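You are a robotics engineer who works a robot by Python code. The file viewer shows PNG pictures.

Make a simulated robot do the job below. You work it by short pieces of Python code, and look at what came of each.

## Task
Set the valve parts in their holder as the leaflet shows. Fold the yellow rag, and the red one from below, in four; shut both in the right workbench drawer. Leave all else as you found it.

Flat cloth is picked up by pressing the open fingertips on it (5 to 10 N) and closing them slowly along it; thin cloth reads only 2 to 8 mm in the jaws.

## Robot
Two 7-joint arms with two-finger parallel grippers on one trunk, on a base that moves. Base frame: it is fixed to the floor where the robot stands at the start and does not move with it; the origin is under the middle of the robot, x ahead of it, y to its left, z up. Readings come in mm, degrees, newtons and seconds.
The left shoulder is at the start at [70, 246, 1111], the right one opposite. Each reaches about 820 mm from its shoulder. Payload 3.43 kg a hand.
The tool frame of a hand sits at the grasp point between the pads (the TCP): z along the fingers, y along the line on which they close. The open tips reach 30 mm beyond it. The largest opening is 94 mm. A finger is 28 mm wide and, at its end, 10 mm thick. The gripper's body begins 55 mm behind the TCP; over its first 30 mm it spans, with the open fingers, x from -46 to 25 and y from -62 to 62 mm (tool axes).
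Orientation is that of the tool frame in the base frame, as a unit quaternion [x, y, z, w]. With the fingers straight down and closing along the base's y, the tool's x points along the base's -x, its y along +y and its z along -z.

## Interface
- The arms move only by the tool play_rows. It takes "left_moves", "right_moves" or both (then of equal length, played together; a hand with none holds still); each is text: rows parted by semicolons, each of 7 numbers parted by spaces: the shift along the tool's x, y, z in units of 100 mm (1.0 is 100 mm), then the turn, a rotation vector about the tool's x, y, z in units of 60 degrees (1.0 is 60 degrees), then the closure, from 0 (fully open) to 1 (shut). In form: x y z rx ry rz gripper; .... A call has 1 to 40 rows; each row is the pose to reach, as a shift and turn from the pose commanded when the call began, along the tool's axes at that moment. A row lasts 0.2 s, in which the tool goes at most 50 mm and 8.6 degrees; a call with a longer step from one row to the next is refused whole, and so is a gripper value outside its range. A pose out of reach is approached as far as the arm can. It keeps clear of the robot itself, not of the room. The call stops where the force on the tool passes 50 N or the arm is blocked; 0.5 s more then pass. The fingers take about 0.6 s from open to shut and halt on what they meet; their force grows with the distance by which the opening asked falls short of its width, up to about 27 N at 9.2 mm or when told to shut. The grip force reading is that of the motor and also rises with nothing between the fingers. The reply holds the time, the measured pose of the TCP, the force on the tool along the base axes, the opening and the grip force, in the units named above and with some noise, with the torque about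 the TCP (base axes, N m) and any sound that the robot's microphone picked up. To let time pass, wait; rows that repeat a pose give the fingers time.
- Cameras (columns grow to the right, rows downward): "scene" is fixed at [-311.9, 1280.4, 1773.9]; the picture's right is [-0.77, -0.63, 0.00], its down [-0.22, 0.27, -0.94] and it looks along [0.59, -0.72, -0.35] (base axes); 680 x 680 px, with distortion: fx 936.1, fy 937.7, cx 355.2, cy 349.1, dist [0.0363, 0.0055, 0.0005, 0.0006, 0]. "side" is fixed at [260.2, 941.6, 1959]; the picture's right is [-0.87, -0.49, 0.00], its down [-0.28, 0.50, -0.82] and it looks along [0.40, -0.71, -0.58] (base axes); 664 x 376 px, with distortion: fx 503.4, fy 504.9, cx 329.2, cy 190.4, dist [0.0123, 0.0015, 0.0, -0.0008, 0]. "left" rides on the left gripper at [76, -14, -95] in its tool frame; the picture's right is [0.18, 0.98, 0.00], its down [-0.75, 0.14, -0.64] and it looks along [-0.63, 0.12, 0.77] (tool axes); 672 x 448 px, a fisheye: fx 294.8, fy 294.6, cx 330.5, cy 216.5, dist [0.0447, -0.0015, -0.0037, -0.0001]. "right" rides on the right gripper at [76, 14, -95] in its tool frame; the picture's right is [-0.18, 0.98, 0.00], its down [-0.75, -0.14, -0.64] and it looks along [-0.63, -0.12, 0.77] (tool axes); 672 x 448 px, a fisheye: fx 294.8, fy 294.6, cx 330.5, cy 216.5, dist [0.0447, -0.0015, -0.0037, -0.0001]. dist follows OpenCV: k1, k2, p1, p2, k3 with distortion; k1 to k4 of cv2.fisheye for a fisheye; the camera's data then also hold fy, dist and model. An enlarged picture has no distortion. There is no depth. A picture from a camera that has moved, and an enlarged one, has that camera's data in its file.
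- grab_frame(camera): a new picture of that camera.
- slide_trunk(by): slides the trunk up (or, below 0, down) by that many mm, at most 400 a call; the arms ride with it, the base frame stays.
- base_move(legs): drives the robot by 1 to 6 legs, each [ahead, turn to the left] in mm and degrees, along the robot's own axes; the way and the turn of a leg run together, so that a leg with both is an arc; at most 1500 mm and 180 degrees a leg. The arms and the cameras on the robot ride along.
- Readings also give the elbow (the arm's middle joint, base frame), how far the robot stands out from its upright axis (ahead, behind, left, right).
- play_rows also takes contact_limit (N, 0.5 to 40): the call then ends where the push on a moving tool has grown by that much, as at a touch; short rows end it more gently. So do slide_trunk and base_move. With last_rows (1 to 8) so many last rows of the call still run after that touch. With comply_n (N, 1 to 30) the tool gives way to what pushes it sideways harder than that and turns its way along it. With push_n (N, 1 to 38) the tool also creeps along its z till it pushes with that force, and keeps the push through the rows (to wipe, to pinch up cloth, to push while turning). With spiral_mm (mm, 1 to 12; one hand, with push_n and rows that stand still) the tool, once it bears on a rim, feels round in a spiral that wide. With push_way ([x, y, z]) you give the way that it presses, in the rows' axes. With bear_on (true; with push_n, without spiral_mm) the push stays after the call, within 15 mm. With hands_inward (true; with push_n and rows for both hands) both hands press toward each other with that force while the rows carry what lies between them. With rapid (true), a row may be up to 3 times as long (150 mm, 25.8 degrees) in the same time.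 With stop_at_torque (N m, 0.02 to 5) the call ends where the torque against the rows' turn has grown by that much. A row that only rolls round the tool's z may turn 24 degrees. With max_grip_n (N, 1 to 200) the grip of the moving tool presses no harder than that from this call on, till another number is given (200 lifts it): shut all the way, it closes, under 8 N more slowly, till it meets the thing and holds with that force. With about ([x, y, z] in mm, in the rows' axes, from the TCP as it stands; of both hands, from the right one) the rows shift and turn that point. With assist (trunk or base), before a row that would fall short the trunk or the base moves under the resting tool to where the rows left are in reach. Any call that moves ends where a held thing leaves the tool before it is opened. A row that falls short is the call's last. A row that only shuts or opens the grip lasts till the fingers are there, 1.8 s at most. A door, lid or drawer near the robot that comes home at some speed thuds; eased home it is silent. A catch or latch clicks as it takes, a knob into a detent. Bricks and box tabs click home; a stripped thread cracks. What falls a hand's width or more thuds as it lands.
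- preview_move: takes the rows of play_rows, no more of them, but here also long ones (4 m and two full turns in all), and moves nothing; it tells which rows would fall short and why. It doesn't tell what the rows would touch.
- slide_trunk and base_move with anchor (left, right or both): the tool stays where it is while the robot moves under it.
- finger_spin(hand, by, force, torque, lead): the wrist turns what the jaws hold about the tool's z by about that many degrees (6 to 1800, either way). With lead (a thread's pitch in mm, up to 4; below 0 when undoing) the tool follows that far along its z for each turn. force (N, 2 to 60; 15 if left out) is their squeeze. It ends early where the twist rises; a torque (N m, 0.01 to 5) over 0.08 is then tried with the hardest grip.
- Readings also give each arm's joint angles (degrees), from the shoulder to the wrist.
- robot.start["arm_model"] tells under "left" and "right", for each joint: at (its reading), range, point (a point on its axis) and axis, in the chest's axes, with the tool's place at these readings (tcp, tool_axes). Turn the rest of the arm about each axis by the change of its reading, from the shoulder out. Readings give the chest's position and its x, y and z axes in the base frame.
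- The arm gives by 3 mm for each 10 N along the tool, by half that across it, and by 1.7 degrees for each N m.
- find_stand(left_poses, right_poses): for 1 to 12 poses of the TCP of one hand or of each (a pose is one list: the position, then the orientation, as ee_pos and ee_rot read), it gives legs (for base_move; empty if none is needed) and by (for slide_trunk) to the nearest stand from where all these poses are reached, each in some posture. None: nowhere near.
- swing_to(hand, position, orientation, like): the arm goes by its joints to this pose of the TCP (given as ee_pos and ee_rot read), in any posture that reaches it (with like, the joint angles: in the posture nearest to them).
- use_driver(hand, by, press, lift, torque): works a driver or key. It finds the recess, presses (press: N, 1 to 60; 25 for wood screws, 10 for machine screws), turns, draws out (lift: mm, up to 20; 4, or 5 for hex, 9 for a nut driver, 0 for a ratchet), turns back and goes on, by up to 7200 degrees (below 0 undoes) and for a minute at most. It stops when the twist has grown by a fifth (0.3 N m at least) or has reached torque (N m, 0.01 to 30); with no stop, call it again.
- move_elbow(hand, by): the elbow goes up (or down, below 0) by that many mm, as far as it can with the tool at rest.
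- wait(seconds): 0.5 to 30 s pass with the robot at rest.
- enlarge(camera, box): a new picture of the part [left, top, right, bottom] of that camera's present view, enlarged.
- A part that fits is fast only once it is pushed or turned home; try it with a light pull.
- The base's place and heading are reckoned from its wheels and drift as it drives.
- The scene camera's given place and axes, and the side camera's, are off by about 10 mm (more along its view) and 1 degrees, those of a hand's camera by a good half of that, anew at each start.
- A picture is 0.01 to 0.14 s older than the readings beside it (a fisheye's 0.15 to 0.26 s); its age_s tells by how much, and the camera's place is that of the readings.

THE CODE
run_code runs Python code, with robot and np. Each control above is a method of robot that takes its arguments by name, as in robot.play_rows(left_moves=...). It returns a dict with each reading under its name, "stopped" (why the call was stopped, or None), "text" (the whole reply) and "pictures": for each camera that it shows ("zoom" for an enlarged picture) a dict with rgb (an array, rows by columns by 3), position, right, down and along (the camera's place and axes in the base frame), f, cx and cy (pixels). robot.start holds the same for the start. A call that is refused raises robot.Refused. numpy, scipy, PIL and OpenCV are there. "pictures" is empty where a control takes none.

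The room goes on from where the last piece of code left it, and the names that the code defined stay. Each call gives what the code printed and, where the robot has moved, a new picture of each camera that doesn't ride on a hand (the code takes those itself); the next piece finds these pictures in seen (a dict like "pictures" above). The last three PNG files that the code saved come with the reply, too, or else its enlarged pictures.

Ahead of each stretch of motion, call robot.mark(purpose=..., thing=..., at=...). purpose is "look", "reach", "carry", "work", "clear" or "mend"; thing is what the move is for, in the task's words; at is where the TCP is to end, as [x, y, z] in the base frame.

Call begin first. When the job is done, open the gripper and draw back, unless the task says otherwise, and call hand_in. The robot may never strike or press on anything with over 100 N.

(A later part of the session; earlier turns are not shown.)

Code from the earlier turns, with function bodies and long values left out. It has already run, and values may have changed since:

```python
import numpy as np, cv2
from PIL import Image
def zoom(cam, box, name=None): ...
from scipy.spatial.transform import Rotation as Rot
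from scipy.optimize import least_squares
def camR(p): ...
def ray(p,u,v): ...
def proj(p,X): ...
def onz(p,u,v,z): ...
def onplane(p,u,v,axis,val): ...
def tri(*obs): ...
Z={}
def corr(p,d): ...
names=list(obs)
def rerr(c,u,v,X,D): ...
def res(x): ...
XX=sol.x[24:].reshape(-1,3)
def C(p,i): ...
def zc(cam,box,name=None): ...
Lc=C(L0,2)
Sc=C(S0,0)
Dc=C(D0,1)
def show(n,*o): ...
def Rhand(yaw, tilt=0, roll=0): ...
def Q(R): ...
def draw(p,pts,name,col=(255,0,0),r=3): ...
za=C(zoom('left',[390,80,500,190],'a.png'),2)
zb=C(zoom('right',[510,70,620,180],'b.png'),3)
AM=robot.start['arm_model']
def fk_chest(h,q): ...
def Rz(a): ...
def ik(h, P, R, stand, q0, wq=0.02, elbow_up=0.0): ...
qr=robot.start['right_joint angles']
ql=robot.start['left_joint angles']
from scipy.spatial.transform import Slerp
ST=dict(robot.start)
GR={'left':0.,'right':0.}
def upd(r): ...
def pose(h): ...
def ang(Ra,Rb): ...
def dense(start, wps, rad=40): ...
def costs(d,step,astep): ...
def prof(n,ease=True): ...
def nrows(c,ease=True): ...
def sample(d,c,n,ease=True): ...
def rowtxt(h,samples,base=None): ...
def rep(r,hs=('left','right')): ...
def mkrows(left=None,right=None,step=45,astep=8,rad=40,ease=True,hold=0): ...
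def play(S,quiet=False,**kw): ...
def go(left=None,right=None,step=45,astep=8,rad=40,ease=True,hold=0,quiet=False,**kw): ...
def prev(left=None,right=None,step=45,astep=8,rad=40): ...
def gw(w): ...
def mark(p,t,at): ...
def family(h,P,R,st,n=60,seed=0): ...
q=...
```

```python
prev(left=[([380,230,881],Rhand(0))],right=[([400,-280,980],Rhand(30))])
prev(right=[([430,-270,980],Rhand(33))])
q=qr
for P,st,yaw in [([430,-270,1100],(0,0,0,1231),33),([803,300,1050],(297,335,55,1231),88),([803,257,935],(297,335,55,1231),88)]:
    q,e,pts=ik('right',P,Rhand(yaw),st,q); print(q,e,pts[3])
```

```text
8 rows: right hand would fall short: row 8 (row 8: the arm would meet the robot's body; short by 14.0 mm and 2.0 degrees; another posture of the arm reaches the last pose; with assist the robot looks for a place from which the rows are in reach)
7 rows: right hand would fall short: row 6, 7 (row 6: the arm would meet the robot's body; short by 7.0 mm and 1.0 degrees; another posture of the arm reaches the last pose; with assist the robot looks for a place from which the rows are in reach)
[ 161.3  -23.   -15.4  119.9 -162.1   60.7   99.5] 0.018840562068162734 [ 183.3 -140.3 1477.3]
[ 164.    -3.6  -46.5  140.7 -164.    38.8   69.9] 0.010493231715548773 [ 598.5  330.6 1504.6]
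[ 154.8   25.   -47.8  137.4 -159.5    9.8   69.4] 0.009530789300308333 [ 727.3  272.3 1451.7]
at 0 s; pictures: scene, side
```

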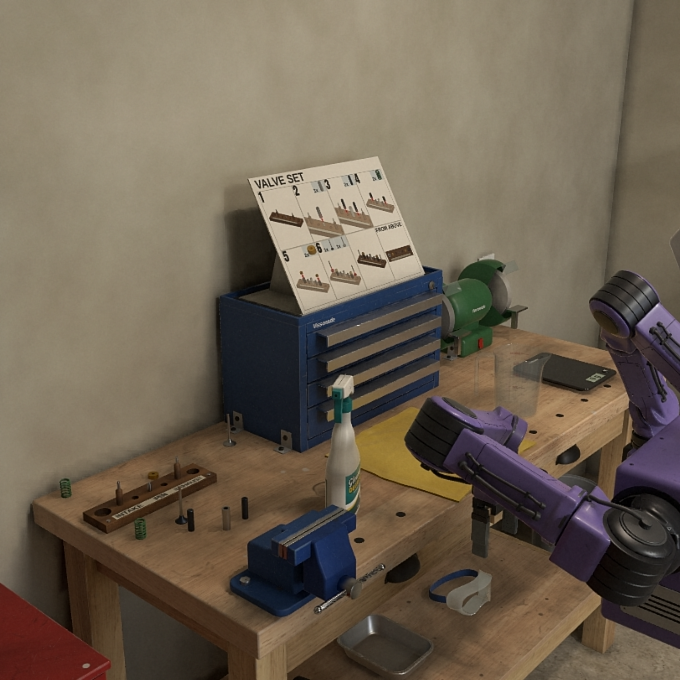

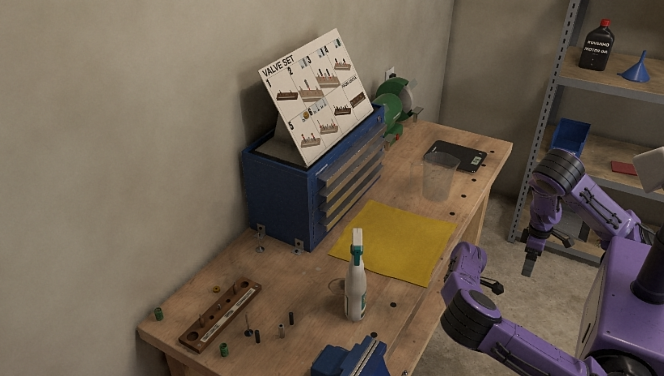

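```python
for st in [(303,170,-55,1221)]:
  for P,R in [([803,300,1100],Rhand(-92)),([803,257,930],Rhand(-92)),([1000,270,980],Rhand(-92)),([1132,365,915],Rhand(-92)),([1053,6,960],Rhand(-92,15))]:
    print(st,P)
    F=family('left',P,R,st,50)
    F=[f for f in F if f[1][2]>1090]
    for q,e,m in sorted(F,key=lambda f:-f[2])[:6]: print('  ',np.round(q),np.round(e),round(m))
prev(left=[([420,250,920],None),([190,490,990],Rhand(-37))],rad=200)
prev(left=[([420,250,920],None),([190,490,990],Rhand(143))],rad=200)
```

```text
(303, 170, -55, 1221) [803, 300, 1100]
   [  87.  -13. -106.  140. -146.  128.  -31.] [ 680.   -4. 1215.] 4
   [ 106.  -17.  -98.  140. -142.  103.  -13.] [ 656.   -1. 1306.] 4
   [ 113.  -17.  -95.  140. -142.   97.   -8.] [ 647.    6. 1333.] 4
   [  94.  143.  103.  140.  -34. -129.    7.] [ 584.  542. 1211.] 4
   [ 103.  142.   99.  140.  -29. -140.   16.] [ 594.  538. 1178.] 4
   [ 160.  -12.  -73.  140.   46.  -58. -115.] [ 581.  146. 1489.] 4
(303, 170, -55, 1221) [803, 257, 930]
   [ 107.  -14.  -59.  139. -100.   71.    0.] [ 669.   -0. 1289.] 5
   [ 106.  -14.  -59.  139. -100.   72.    0.] [ 668.   -1. 1287.] 5
   [ 36. 130. 102. 139. -78. -53.  -9.] [ 690.  467. 1357.] 5
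   [ 39. 129. 101. 139. -78. -54.  -9.] [ 688.  472. 1350.] 5
   [ 38. 130. 101. 139. -78. -54.  -9.] [ 689.  470. 1353.] 5
   [ 45. 129.  97. 139. -79. -59.  -8.] [ 682.  484. 1336.] 5
(303, 170, -55, 1221) [1000, 270, 980]
   [ 81. 109.  88.  97. -60. -95. -21.] [ 738.  471. 1230.] 38
   [ 81. 109.  88.  97.  63.  95. 102.] [ 738.  471. 1231.] 38
   [ 84. 109.  86.  97.  61.  96. 102.] [ 738.  472. 1225.] 38
   [ 64. 110. 100.  97.  71.  89. 104.] [ 741.  466. 1256.] 37
   [ 61. 110. 102.  97.  72.  87. 105.] [ 742.  464. 1262.] 37
   [ 58. 110. 104.  97. -56. -86. -25.] [ 742.  463. 1265.] 37
(303, 170, -55, 1221) [1132, 365, 915]
   [110.  80.  27.  39. 106.  80.  69.] [ 815.  361. 1217.] 37
   [84. 84. 65. 39. 90. 84. 70.] [ 811.  371. 1203.] 37
   [85. 84. 64. 39. 91. 84. 70.] [ 811.  371. 1203.] 37
   [94. 83. 51. 39. 95. 83. 70.] [ 812.  369. 1207.] 37
   [61. 84. 95. 39. 82. 87. 69.] [ 809.  374. 1194.] 37
   [65. 84. 90. 39. 83. 86. 69.] [ 809.  374. 1196.] 37
(303, 170, -55, 1221) [1053, 6, 960]
   [105.  67.  55.  67. -45. -72. -25.] [ 833.  289. 1239.] 65
   [ 93.  69.  71.  67. -51. -77. -21.] [ 833.  296. 1219.] 65
   [ 81.  70.  88.  67. -56. -81. -19.] [ 832.  299. 1201.] 59
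   [ 86.  69.  81.  67.  81.  79. 115.] [ 832.  298. 1209.] 57
   [103.  67.  57.  67.  94.  73. 115.] [ 833.  290. 1236.] 57
   [ 96.  68.  68.  67.  88.  76. 115.] [ 833.  294. 1223.] 57
16 rows: left hand would fall short: row 10, 11, 12, 13, 14, 15, 16 (row 10: joint 1, 7 at its end (1 is at the shoulder); short by 28.0 mm and 3.0 degrees; another posture of the arm reaches the last pose; with assist the robot looks for a place from which the rows are in reach)
27 rows: every row is in reach
at 0 s; pictures: scene, side
```

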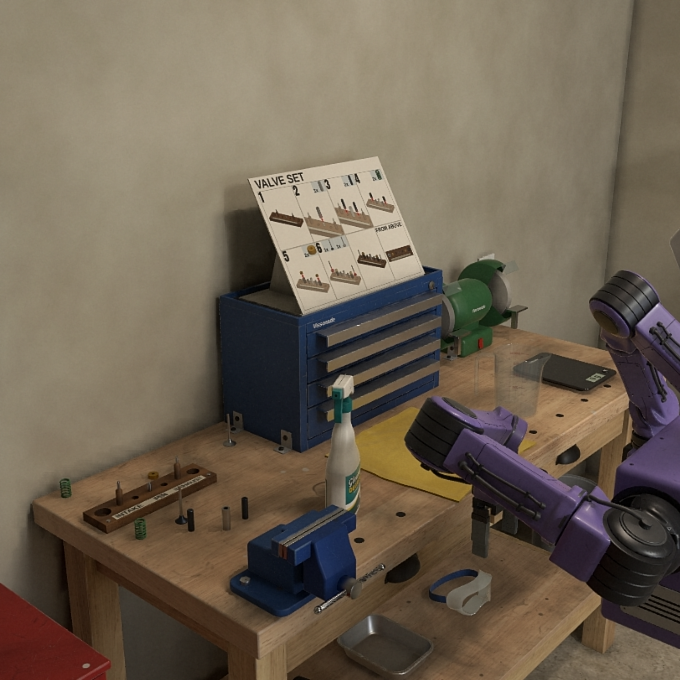

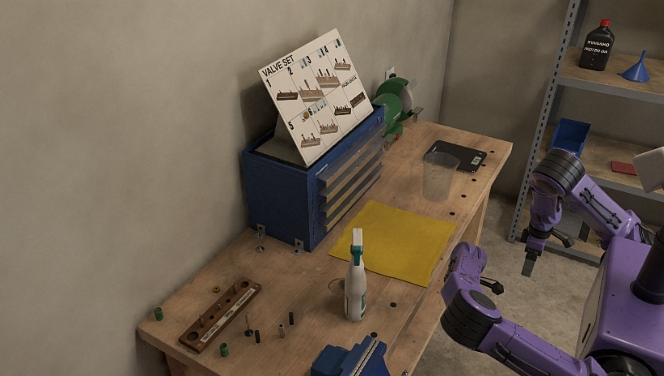

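```python
z1=C(zoom('left',[540,0,672,170],'a.png'),2); z2=C(zoom('right',[560,0,672,200],'b.png'),3)
def undist_view(p,look,up=(0,0,1),f=300,size=672):
    look=np.array(look,float); look/=np.linalg.norm(look); r=np.cross(look,up); r/=np.linalg.norm(r); d=np.cross(look,r)
    u,v=np.meshgrid(np.arange(size)-size/2,np.arange(size)-size/2)
    X=np.array(p['position'])+1000*(look+u[...,None]*r/f+v[...,None]*d/f)
    m=proj(p,X.reshape(-1,3)).reshape(size,size,2).astype(np.float32)
    return cv2.remap(p['rgb'],m[...,0],m[...,1],cv2.INTER_CUBIC)
Image.fromarray(undist_view(Lc,[0,1,-0.7],f=350)).save('c.png')
```

```text
at 0 s; pictures: a.png, b.png, c.png
```

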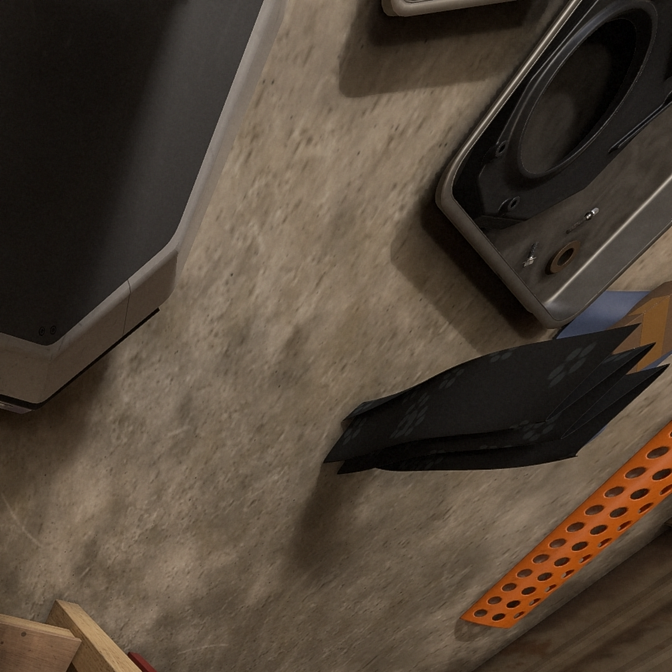

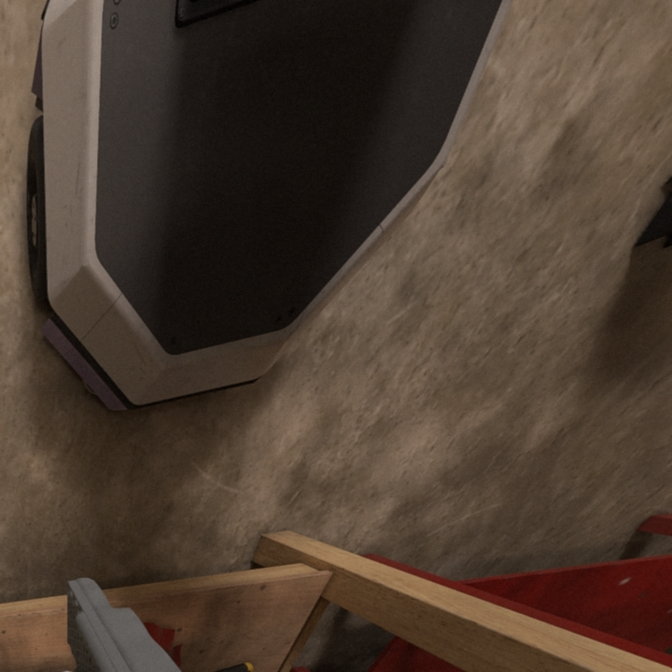

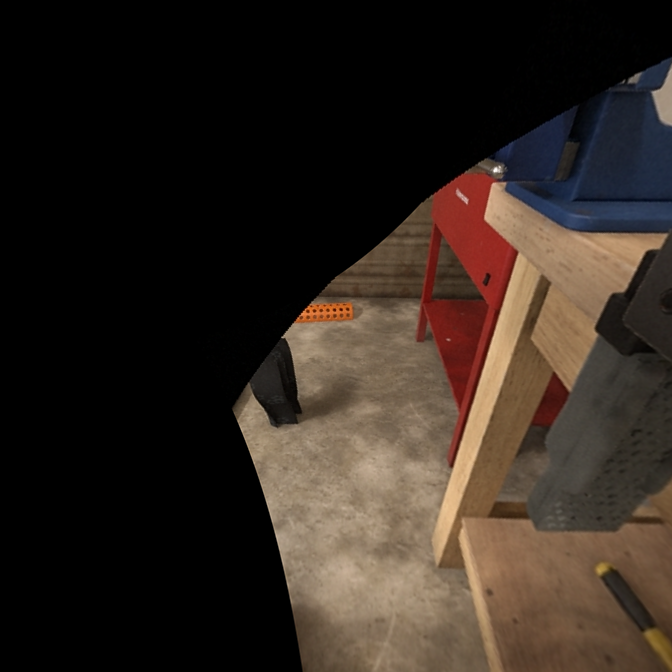

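```python
a=onz(z1,548,270,15); b=onz(z1,579,245,15); print(a,b,np.linalg.norm(a-b)); print(onz(z1,440,200,40),onz(z1,556,322,40),onz(z1,325,461,0),onz(z1,385,10,40))
Image.fromarray(cv2.resize(z1['rgb'][190:320,500:630],None,fx=5,fy=5,interpolation=cv2.INTER_CUBIC)).save('a.png')
q,e,pts=ik('left',[900,330,1100],Rhand(-92),(303,195,-55,1221),[80,120,100,115,-50,-110,-10]); print(q,e,pts[3])
Pr=Rz(55)@np.array([900-303,330-195,1100]); print(Pr)
```

```text
[-82.2 921.   15. ] [-111.3  938.3   15. ] 33.86578524630127
[-90.8 645.5  40. ] [-30.7 982.9  40. ] [202.2 789.4   0. ] [-188.7  422.8   40. ]
[  79.2  130.6  107.1  120.   -41.2 -115.3   -7.9] 0.002358320818610814 [ 647.   548.7 1260.9]
[ 231.8  566.5 1100. ]
at 0 s; pictures: a.png
```

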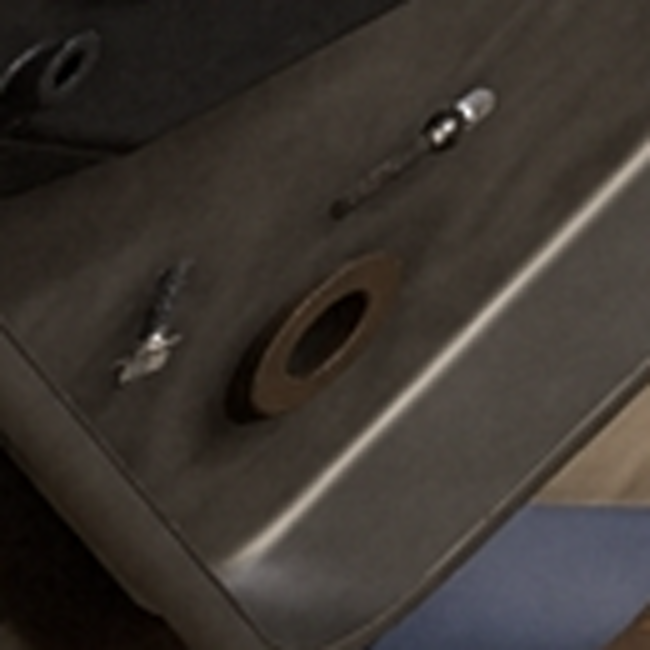

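```python
def simswing(h,q0,q1,st,n=10):
    Rb=Rz(st[2]); o=np.array([st[0],st[1],st[3]])
    for s in np.linspace(0,1,n+1):
        q=np.array(q0)*(1-s)+np.array(q1)*s; p,R,pts,_=fk_chest(h,q)
        print(round(s,1),'tcp',Rb@p+o,'z',np.round(Rb@R[:,2],2),'wrist',Rb@pts[5]+o,'elb',Rb@pts[3]+o)
qB=q.copy()
simswing('left',ql,qB,(0,0,0,1221))
qA,e,_=ik('left',[900,330,1100],Rhand(-92),(303,195,-55,1221),[80,120,100,115,60,110,110]); print(qA,e)
simswing('left',ql,qA,(0,0,0,1221))
```

```text
0.0 tcp [420.6 -48.6 990.8] z [-0.  0. -1.] wrist [ 420.7  -48.7 1180.8] elb [ 347.2  252.6 1309.3]
0.1 tcp [ 509.   -50.2 1028.4] z [ 0.3 -0.3 -0.9] wrist [ 455.    11.7 1199.7] elb [ 343.4  314.1 1293.8]
0.2 tcp [ 579.3  -24.6 1089.6] z [ 0.5 -0.6 -0.7] wrist [ 480.4   81.2 1212.6] elb [ 326.3  372.7 1275.9]
0.3 tcp [ 617.6   27.  1157.5] z [ 0.7 -0.7 -0.3] wrist [ 494.1  157.  1220.3] elb [ 296.2  425.6 1257.8]
0.4 tcp [ 618.2   92.5 1213.1] z [ 0.7 -0.8 -0.1] wrist [ 494.   235.9 1224.6] elb [ 254.5  470.5 1241.8]
0.5 tcp [ 586.9  158.1 1241. ] z [ 0.6 -0.8  0.1] wrist [ 479.1  314.  1227.5] elb [ 203.   505.  1229.7]
0.6 tcp [ 537.1  218.9 1234.1] z [ 0.5 -0.9  0. ] wrist [ 449.6  387.5 1231.2] elb [ 144.7  527.6 1223. ]
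0.7 tcp [ 480.1  282.2 1196.1] z [ 0.4 -0.9 -0.2] wrist [ 407.   452.5 1237.8] elb [  82.5  537.1 1222.9]
0.8 tcp [ 416.5  361.  1143.1] z [ 0.3 -0.8 -0.6] wrist [ 353.9  505.6 1249.3] elb [  19.9  533.  1229.4]
0.9 tcp [ 336.9  460.4 1101.5] z [ 0.2 -0.4 -0.9] wrist [ 294.1  544.2 1266.6] elb [ -39.5  515.2 1242.5]
1.0 tcp [ 231.8  566.5 1100. ] z [ 0.  0. -1.] wrist [ 231.9  566.5 1290. ] elb [ -92.4  484.6 1260.9]
[ 78.6 130.7 107.3 120.   62.7 114.9  95.7] 0.0029470995397962107
0.0 tcp [420.6 -48.6 990.8] z [-0.  0. -1.] wrist [ 420.7  -48.7 1180.8] elb [ 347.2  252.6 1309.3]
0.1 tcp [ 446.9   -3.1 1010.3] z [-0.  -0.1 -1. ] wrist [ 455.    11.7 1199.5] elb [ 343.5  314.1 1293.5]
0.2 tcp [ 468.6   52.6 1024.7] z [-0.1 -0.1 -1. ] wrist [ 480.4   81.2 1212.1] elb [ 326.4  372.8 1275.4]
0.3 tcp [ 482.6  117.4 1034.2] z [-0.1 -0.2 -1. ] wrist [ 494.1  157.1 1219.6] elb [ 296.2  425.8 1257.2]
0.4 tcp [ 485.8  188.8 1039.8] z [-0.  -0.2 -1. ] wrist [ 494.   236.1 1223.7] elb [ 254.4  470.6 1241.1]
0.5 tcp [ 476.2  263.9 1043.2] z [-0.  -0.3 -1. ] wrist [ 479.1  314.4 1226.4] elb [ 202.8  505.2 1229.1]
0.6 tcp [ 452.3  339.1 1046.4] z [ 0.  -0.3 -1. ] wrist [ 449.5  387.9 1230. ] elb [ 144.3  527.7 1222.7]
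0.7 tcp [ 414.1  410.6 1051.6] z [ 0.  -0.2 -1. ] wrist [ 406.8  452.9 1236.7] elb [  82.1  537.2 1222.9]
0.8 tcp [ 362.8  474.6 1061.2] z [ 0.1 -0.2 -1. ] wrist [ 353.6  506.  1248.4] elb [  19.5  532.9 1230. ]
0.9 tcp [ 300.9  527.5 1076.9] z [ 0.  -0.1 -1. ] wrist [ 293.9  544.3 1266.1] elb [ -39.8  515.  1243.6]
1.0 tcp [ 231.8  566.5 1100. ] z [ 0.  0. -1.] wrist [ 231.9  566.4 1290. ] elb [ -92.5  484.3 1262.6]
at 0 s; pictures: none, as the robot has not moved
```

```python
mark('reach','valve parts: the pin',[803,257,940])
r=upd(robot.slide_trunk(by=110)); rep(r)
r=upd(robot.base_move(legs=[[0,50]])); rep(r); print(r['robot x, y, heading'],r['chest position'],r['chest axes'])
def stand():
    c=ST['chest position']; a=ST['chest axes'][0]; return (c[0],c[1],float(np.degrees(np.arctan2(a[1],a[0]))),c[2])
st=stand(); print(st)
Pw=Rz(st[2])@np.array([232,566,0])+np.array([st[0],st[1],1100]); Rw=Rhand(-37+st[2])
try:
    r=upd(robot.swing_to(hand='left',position=[float(v) for v in Pw],orientation=Q(Rw),like=[float(v) for v in qB])); rep(r)
except robot.Refused as e: print('refused',e)
```

```text
t 2.0 stopped: None
  left [421.6, -49.3, 990.6] w 94.0 gf 0.0 F [0.3, 0.1, -0.1] M [-0.02, 0.04, -0.01] elb [347.0, 252.0, 1309.0] q [ 110.    6.   64.   97.   87.   78. -120.]
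  right [286.3, -397.3, 960.8] w 94.0 gf 0.1 F [-0.4, -0.3, 0.0] M [0.06, -0.06, -0.01] elb [282.0, -185.0, 1412.0] q [ 136.  -16.  -40.  140. -115.   44.   72.]
t 4.9 stopped: None
  left [314.7, 284.9, 991.0] w 94.0 gf 0.0 F [-0.1, 0.3, -0.2] M [-0.06, -0.01, 0.0] elb [39.0, 428.0, 1309.0] q [ 110.    6.   64.   97.   87.   78. -120.]
  right [487.5, -46.6, 961.4] w 94.0 gf 0.0 F [0.6, 0.0, 0.1] M [0.0, 0.09, -0.02] elb [324.0, 90.0, 1412.0] q [ 137.  -16.  -40.  140. -115.   44.   72.]
[-0.8, 2.2, 48.6] [0.6, -0.4, 1221.5] [[0.6584, 0.7527, -0.0001], [-0.7527, 0.6584, 0.0006], [0.0005, -0.0003, 1.0]]
(0.6, -0.4, 48.823237502143115, 1221.5)
t 9.3 stopped: None
  left [-272.3, 547.6, 1100.0] w 94.0 gf 0.1 F [-2.2, -1.5, -2.2] M [0.22, -0.34, -0.05] elb [-426.0, 250.0, 1259.0] q [  80.  130.  107.  120.  -41. -116.   -7.]
  right [486.9, -46.4, 961.7] w 94.0 gf 0.1 F [-0.2, 0.6, 0.1] M [-0.06, -0.03, -0.01] elb [324.0, 91.1, 1411.0] q [ 136.  -16.  -40.  140. -115.   44.   72.]
at 9 s; pictures: scene, side
```

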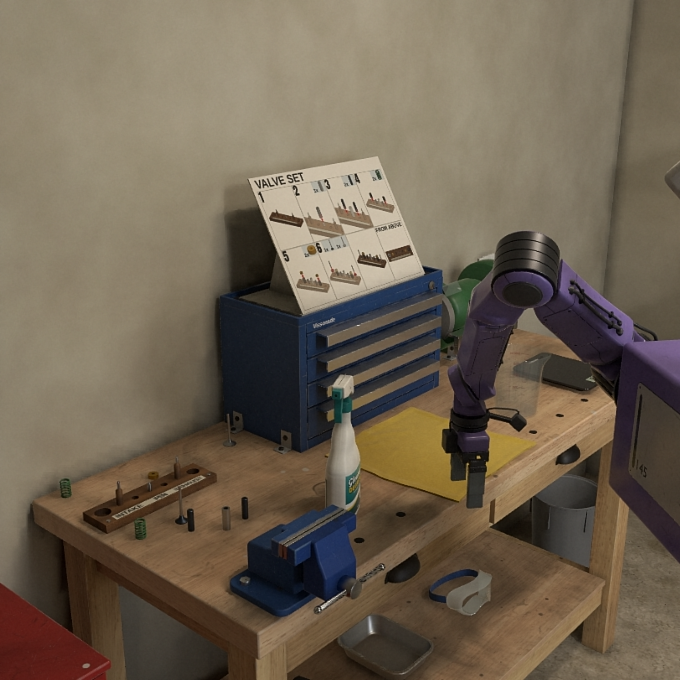

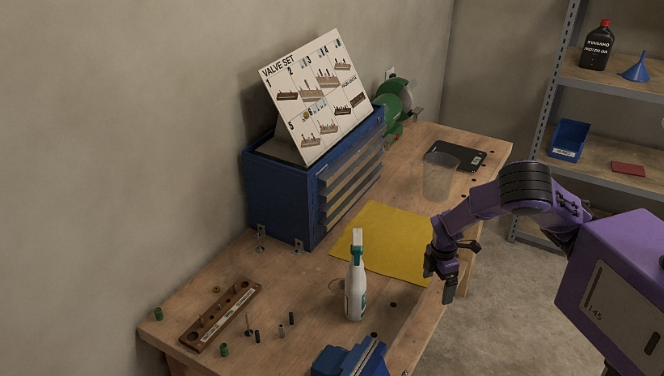

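```python
def grab(h,name=None):
    r=robot.grab_frame(camera=h); p=r['pictures'][h]
    if name: Image.fromarray(p['rgb']).save(name)
    return p
R1=grab('right','a.png')
s5=zc('scene',[420,400,540,520],'b.png')
P,R=pose('right')
tips=[P+R@np.array([sx*14,sy*57,30]) for sx in(-1,1) for sy in (-1,1)]
draw(s5,tips,'b.png')
L1=grab('left','c.png')
```

```text
at 9 s; pictures: a.png, b.png, c.png
```

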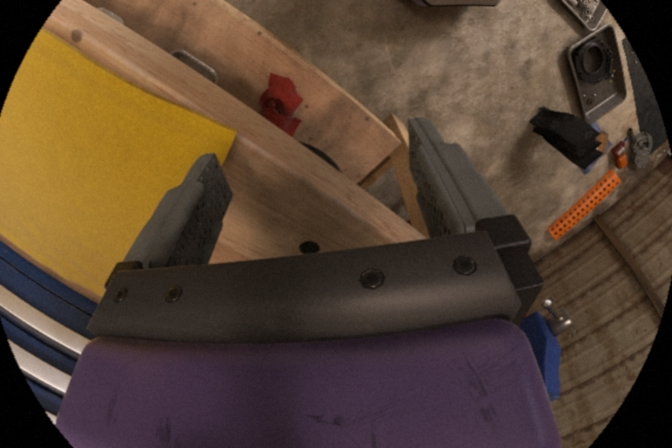

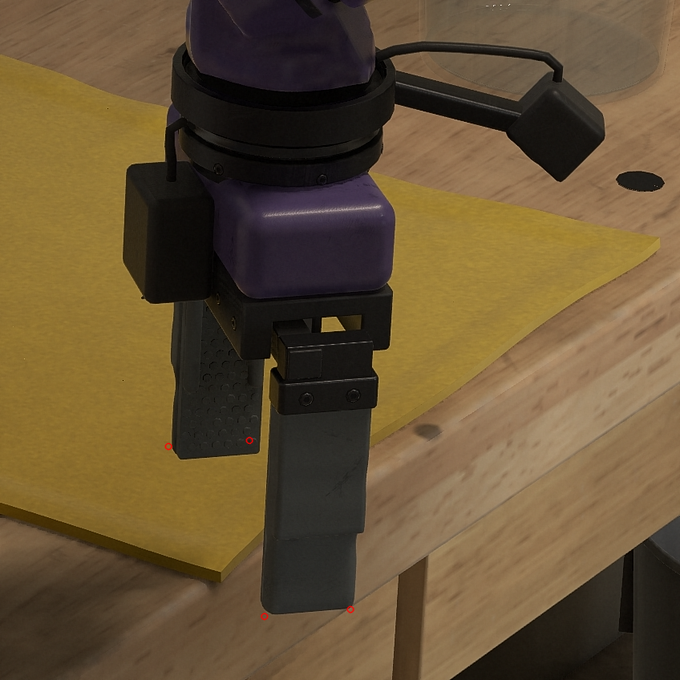

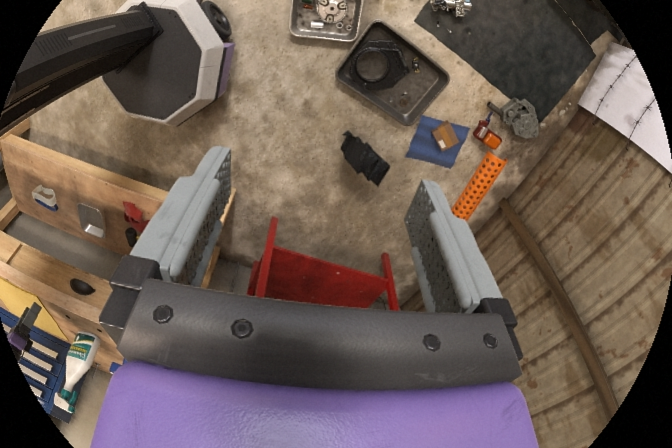

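```python
r=upd(robot.base_move(legs=[[362,-32]])); rep(r); print(stand())
R2=grab('right','a.png'); L2=grab('left','b.png')
```

```text
t 12.4 stopped: None
  left [344.8, 803.2, 1099.9] w 94.0 gf 0.0 F [-2.5, 0.1, -2.0] M [-0.02, -0.37, -0.03] elb [61.0, 628.0, 1259.0] q [  80.  130.  107.  120.  -41. -116.   -7.]
  right [688.6, -96.8, 962.1] w 94.0 gf 0.0 F [0.3, -0.2, -0.3] M [0.03, 0.04, -0.05] elb [620.0, 105.0, 1411.0] q [ 136.  -16.  -40.  140. -115.   44.   72.]
(295.4, 194.4, 17.71018318731277, 1221.3)
at 12 s; pictures: scene, side, a.png, b.png
```

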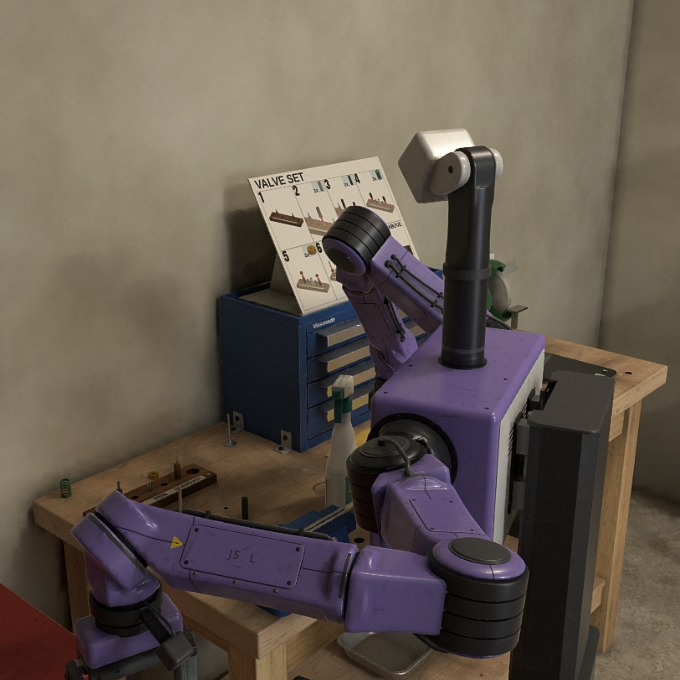

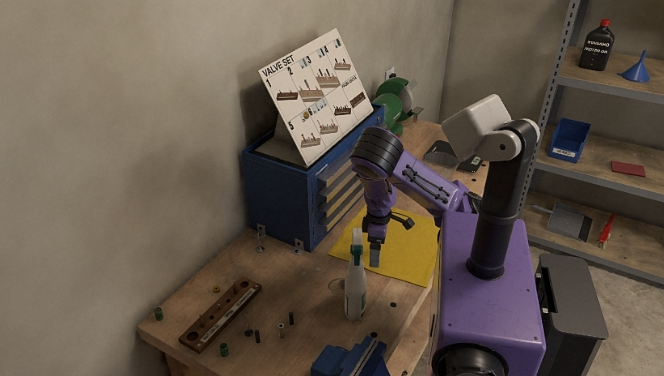

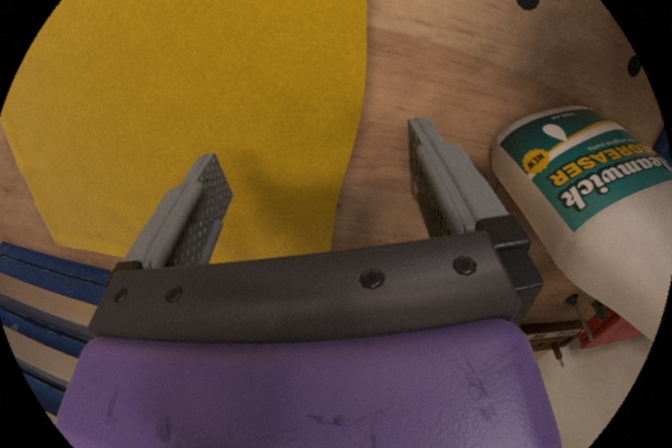

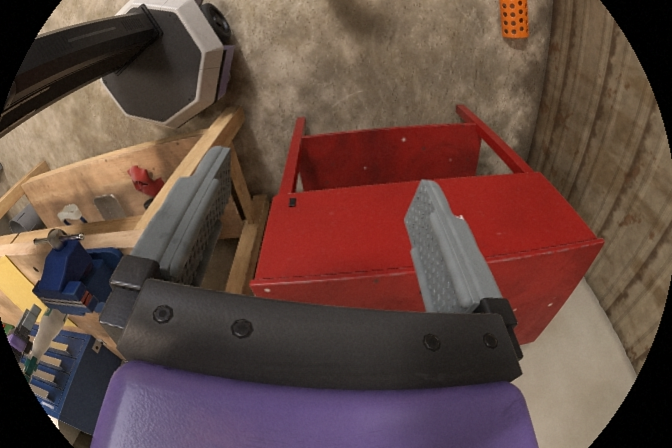

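```python
zoom('right',[560,40,672,150],'c.png')
r=upd(robot.base_move(legs=[[0,-74]])); rep(r); print(stand())
L3=grab('left','a.png'); zoom('left',[130,0,530,290],'b.png')
```

```text
t 16.1 stopped: None
  left [897.7, 304.8, 1099.8] w 94.0 gf 0.0 F [-1.0, 2.3, -2.0] M [-0.34, -0.14, -0.04] elb [655.0, 534.0, 1259.0] q [  80.  130.  107.  120.  -41. -116.   -7.]
  right [117.0, -259.6, 961.8] w 94.0 gf 0.1 F [-0.3, -0.4, 0.0] M [0.06, -0.03, -0.02] elb [294.0, -141.1, 1411.0] q [ 136.  -16.  -40.  140. -115.   44.   72.]
(296.7, 195.5, -57.33018219838758, 1221.3)
at 16 s; pictures: scene, side, c.png, a.png, b.png
```

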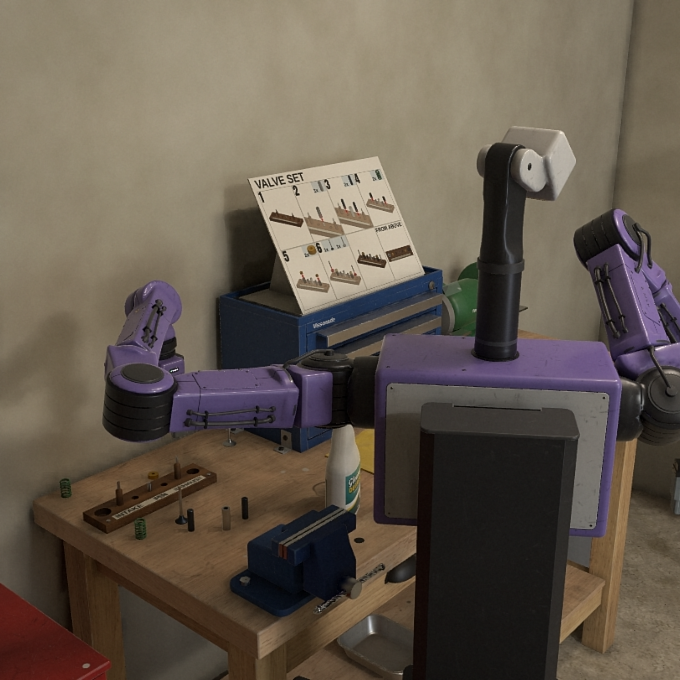

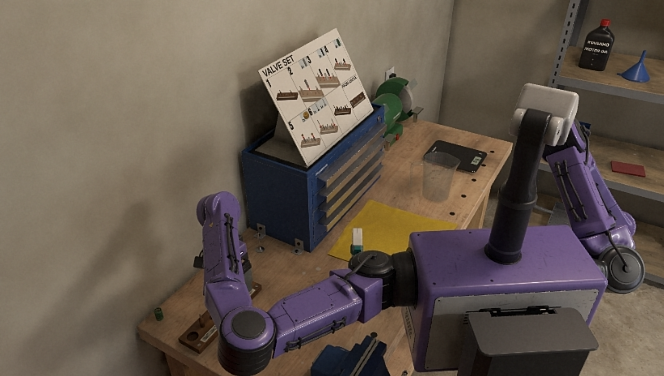

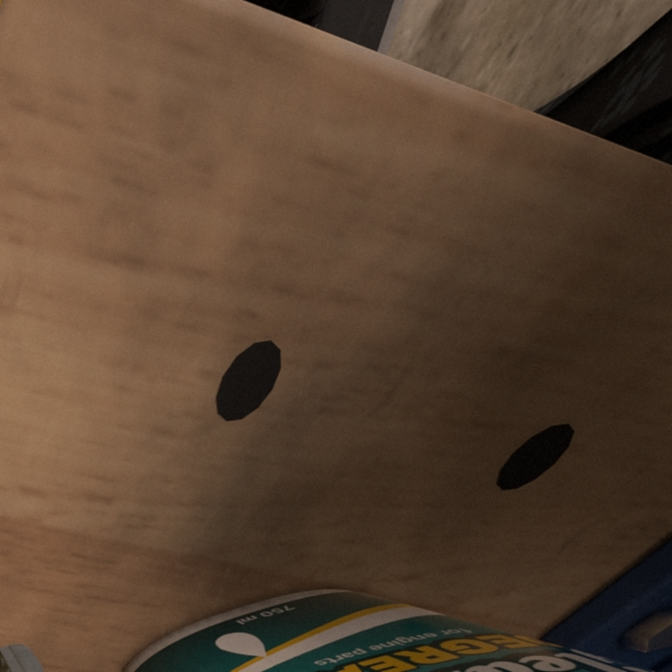

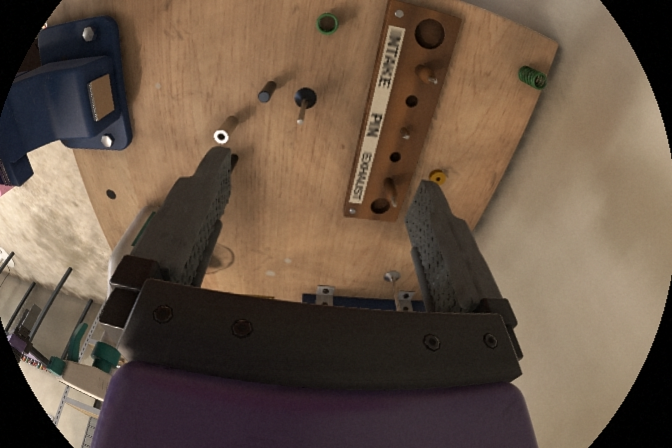

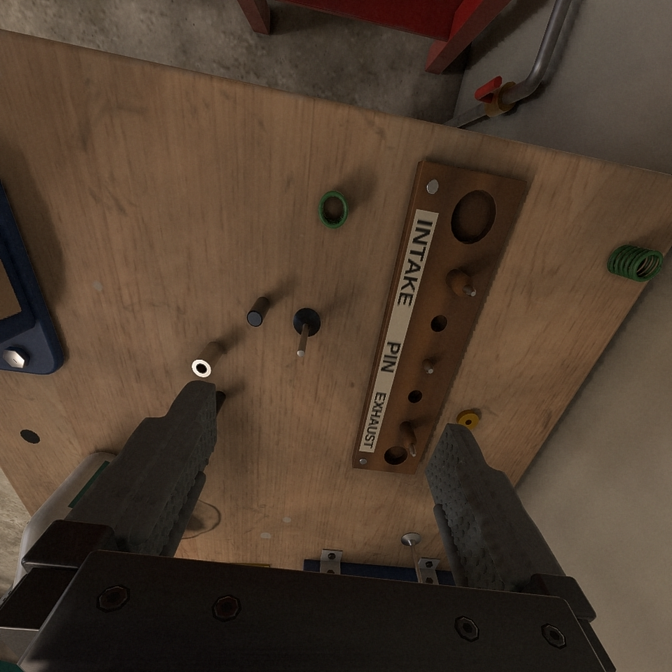

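```python
zoom('left',[407,147,467,207],'a.png'); zoom('scene',[128,450,178,500],'b.png')
zl=zc('scene',[268,195,428,325])
TL=XX[names.index('leafTL')]; TR=XX[names.index('leafTR')]
BL=show('BL',(Sc,302,313),(Dc,307,165))
e1=(TR-TL)/np.linalg.norm(TR-TL); e2=(BL-TL); e2-=e1*(e2@e1); H=np.linalg.norm(e2); e2/=H; print(H,np.linalg.norm(TR-TL))
u,v=np.meshgrid(np.arange(0,424,0.33),np.arange(H*0.52,H,0.33))
X=TL+u[...,None]*e1+v[...,None]*e2
m=proj(zl,X.reshape(-1,3)).reshape(*u.shape,2).astype(np.float32)
Image.fromarray(cv2.remap(zl['rgb'],m[...,0],m[...,1],cv2.INTER_CUBIC)).save('c.png')
```

```text
BL [ 929.7  -99.6 1175.3] [1.3 1.3]
299.2784487400837 423.54111916056706
at 16 s; pictures: a.png, b.png, c.png
```

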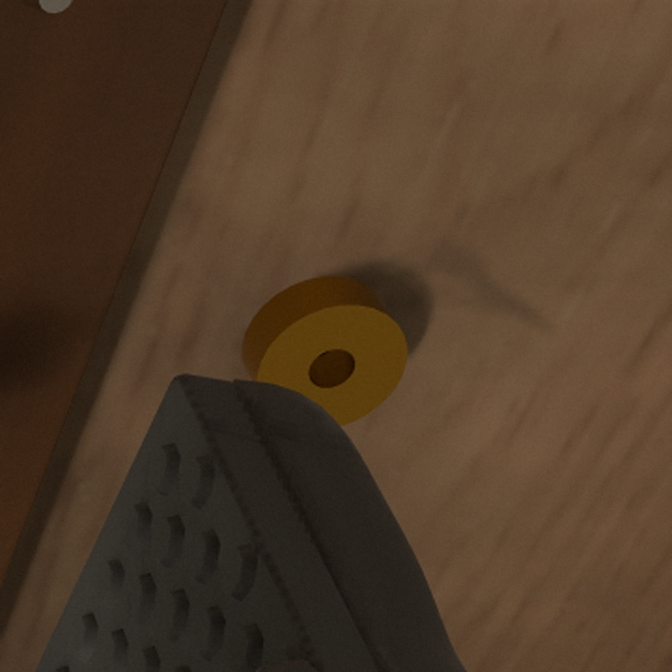

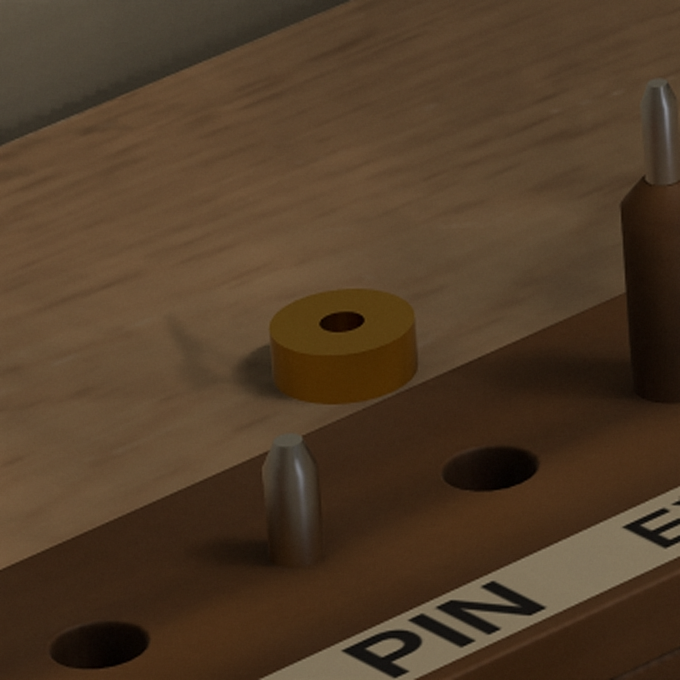

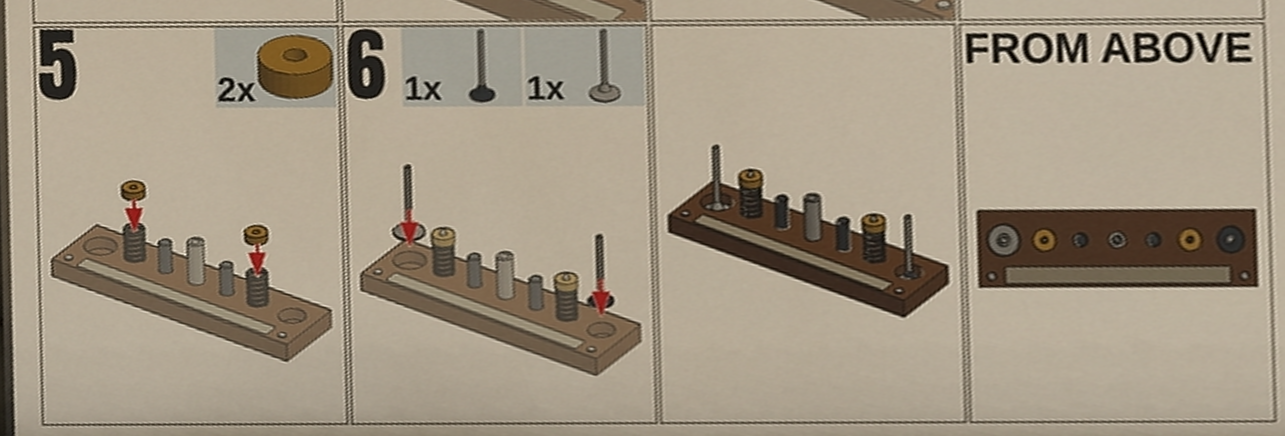

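```python
import time
def yel(rgb):
    hsv=cv2.cvtColor(cv2.GaussianBlur(rgb,(3,3),0),cv2.COLOR_RGB2HSV)
    return ((hsv[...,0]>=14)&(hsv[...,0]<=23)&(hsv[...,1]>195)&(hsv[...,2]>45)).astype(np.uint8)
def scan(cam,W,H,tw,th,x0=0,y0=0):
    out=[]
    for y in range(y0,H-10,th):
        for x in range(x0,W-10,tw):
            box=[x,y,min(x+tw,W),min(y+th,H)]
            try: z=zoom(cam,box)
            except Exception as e: continue
            n,lab,stt,cen=cv2.connectedComponentsWithStats(cv2.morphologyEx(yel(z['rgb']),cv2.MORPH_OPEN,np.ones((3,3))))
            for i in range(1,n):
                if 25<stt[i,4]<6000:
                    cx,cy=map(int,cen[i]); im=cv2.copyMakeBorder(z['rgb'],50,50,50,50,0)[cy:cy+100,cx:cx+100]
                    out.append((cam,box,stt[i,4],im))
    return out
t0=time.time()
cands=scan('scene',680,680,170,140,0,260)+scan('side',664,376,166,94)+scan('left',672,448,168,112)+scan('right',672,448,168,112)
print(len(cands),time.time()-t0)
cands=cands[:120]
M=np.zeros((100*((len(cands)+11)//12),1200,3),np.uint8)
for i,c in enumerate(cands):
    M[i//12*100:i//12*100+100,i%12*100:i%12*100+100]=c[3]; cv2.putText(M,c[0][:2]+str(i),(i%12*100+2,i//12*100+12),0,.4,(255,255,255))
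Image.fromarray(M).save('a.png')
```

```text
42 61.53431987762451
at 16 s; pictures: a.png
```

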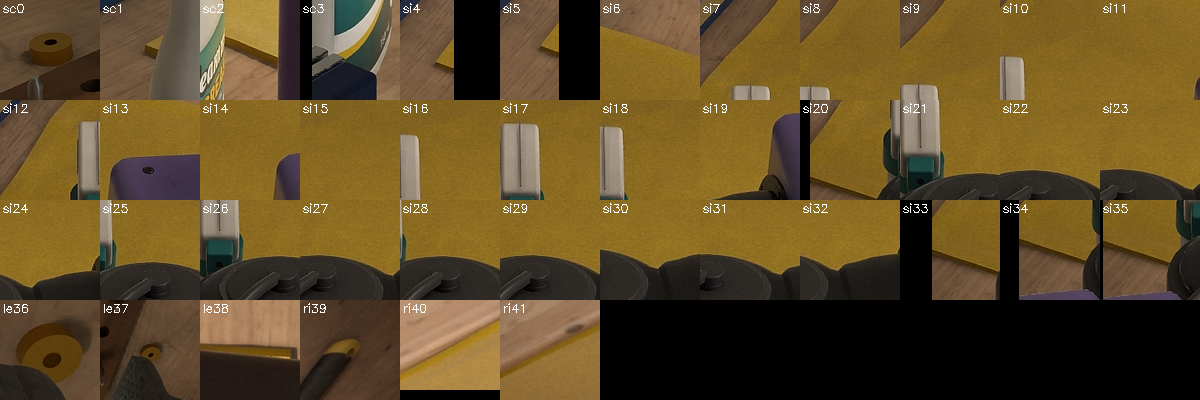

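```python
def ortho(p,x0,x1,y0,y1,z=875,res=1.0):
    xs=np.arange(x1,x0,-res); ys=np.arange(y1,y0,-res); Y,X=np.meshgrid(ys,xs)
    P=np.stack([X,Y,np.full_like(X,z,dtype=float)],-1).reshape(-1,3)
    m=proj(p,P).reshape(*X.shape,2).astype(np.float32)
    front=(((P-np.array(p['position']))@camR(p)[2])>(0 if p.get('model')!='fisheye' else -1e9)).reshape(X.shape)
    m[~front]=-10
    return cv2.remap(p['rgb'],m[...,0],m[...,1],cv2.INTER_CUBIC)
views=[C(Z['d2'],1),C(Z['s3'],0),C(R2,3),C(L3,2),C(Z['r2'],3),C(R1,3)]
ims=[ortho(p,520,920,-150,270,res=1.0) for p in views]
Image.fromarray(np.vstack([np.hstack(ims[:3]),np.hstack(ims[3:])])).save('a.png')
zoom('left',[120,200,280,330],'b.png')
```

```text
at 16 s; pictures: a.png, b.png
```

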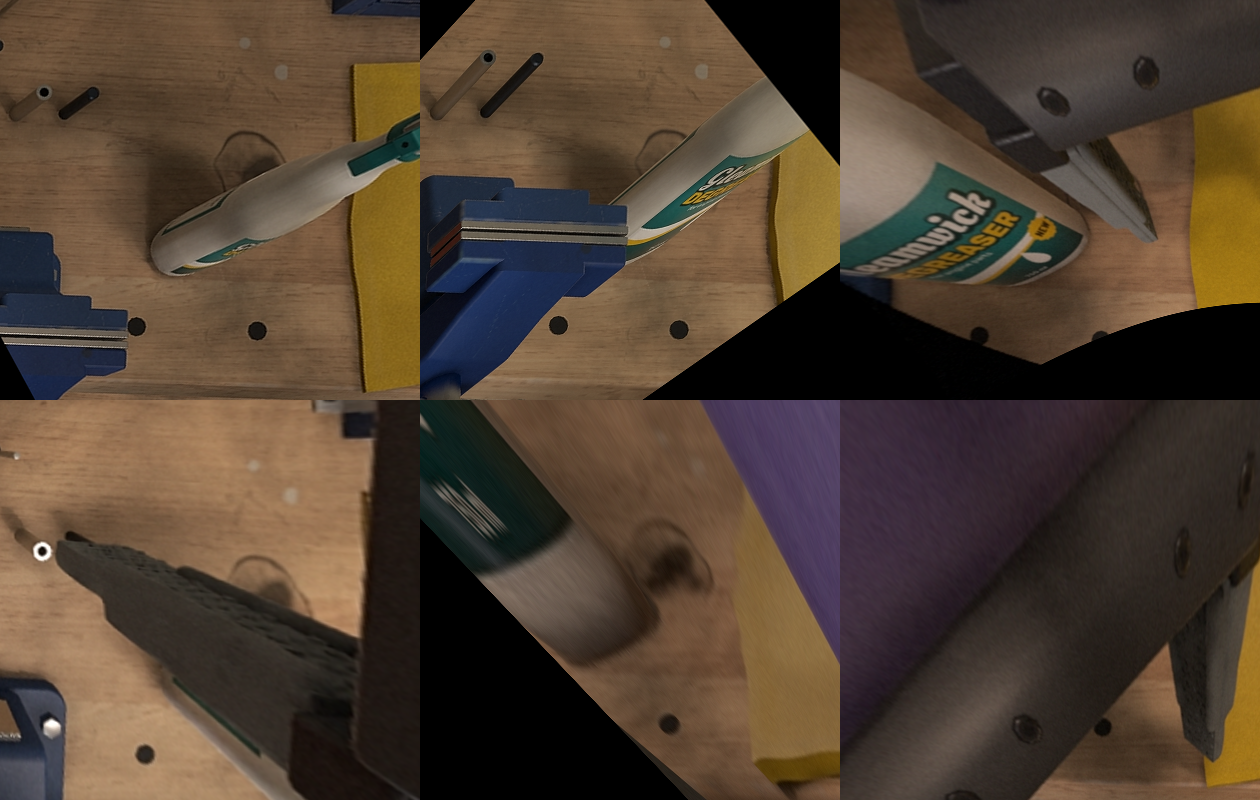

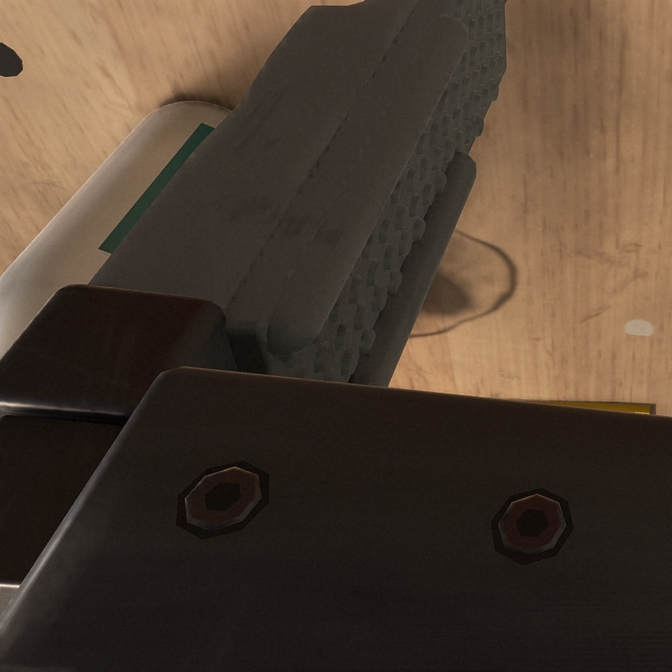

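```python
NOM={'left':dict(pos=np.array([76,-14,-95.])),'right':dict(pos=np.array([76,14,-95.]))}
def toolcam(p,P,R):
    q=dict(p); q['position']=R.T@(np.array(p['position'])-P)
    for k in ('right','down','along'): q[k]=R.T@np.array(p[k])
    return q
def hz(h,box,name=None):
    r=robot.enlarge(camera=h,box=[float(v) for v in box]); z=r['pictures']['zoom']; z['P'],z['R']=pose(h); z['h']=h
    if name: Image.fromarray(z['rgb']).save(name)
    return z
fa=hz('left',[170,135,270,235]); fb=hz('left',[380,165,480,265])
ta=toolcam(fa,fa['P'],fa['R']); tb=toolcam(fb,fb['P'],fb['R'])
np.set_printoptions(precision=4); print(ta['position'],ta['right'],ta['down'],ta['along']); np.set_printoptions(precision=1)
def lines(p,segs,name,col=(255,0,0),im=None):
    im=p['rgb'].copy() if im is None else im
    for a,b in segs:
        pts=proj(p,np.linspace(a,b,12)); cv2.polylines(im,[np.round(pts*16).astype(np.int32)],False,col,1,cv2.LINE_AA,4)
    if name: Image.fromarray(im).save(name)
    return im
def fsegs(w):
    s=[]
    for sy in (-1,1):
        y=sy*w/2; y2=sy*(w/2+10)
        s+=[([14,y,30],[-14,y,30]),([14,y,30],[14,y,-10]),([-14,y,30],[-14,y,-10]),([14,y,30],[14,y2,30]),([14,y2,30],[14,y2,10])]
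    return s
def bright(im,g=0.6): return (255*(im/255.)**g).astype(np.uint8)
lines(ta,fsegs(94),'a.png',im=bright(ta['rgb'])); lines(tb,fsegs(94),'b.png',im=bright(tb['rgb']))
```

```text
[ 75.2284 -15.5617 -94.4647] [ 0.1817  0.9834 -0.0018] [-0.7554  0.1383 -0.6407] [-0.6296  0.1178  0.7678]
at 16 s; pictures: a.png, b.png
```

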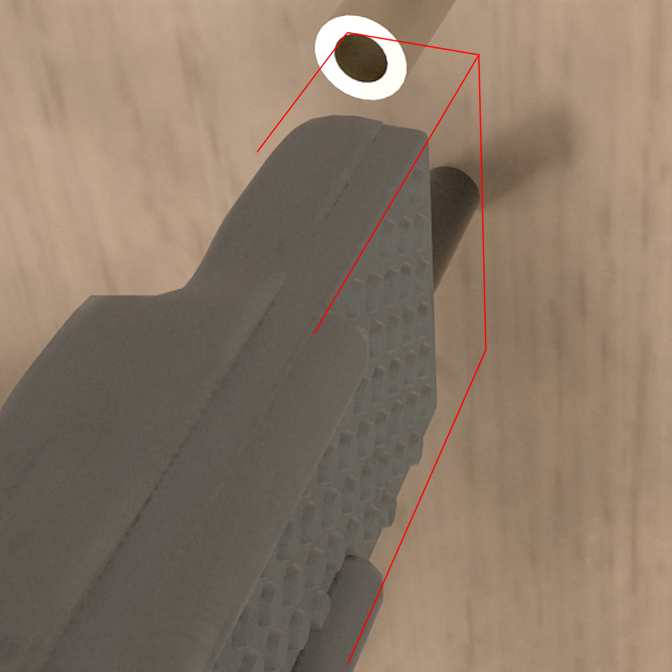

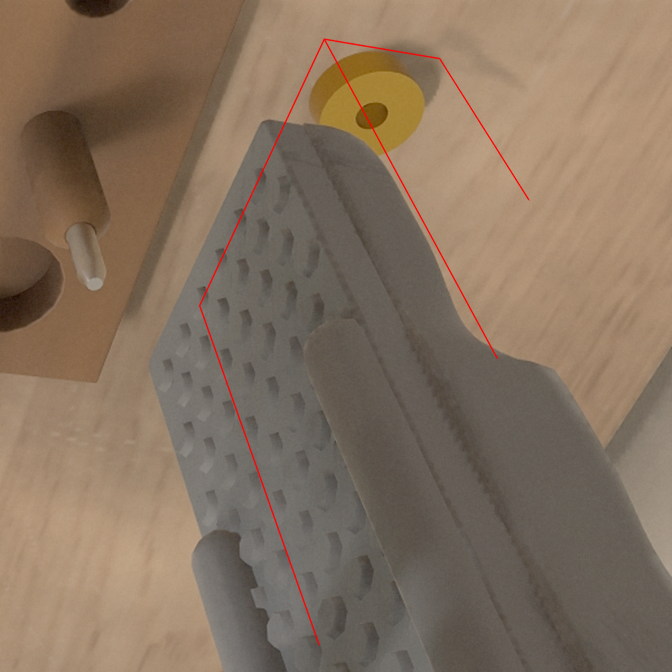

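```python
h1=hz('left',[350,0,490,140],'a.png'); h2=hz('left',[325,105,445,225],'b.png'); h3=hz('left',[205,5,355,155],'c.png')
```

```text
at 16 s; pictures: a.png, b.png, c.png
```

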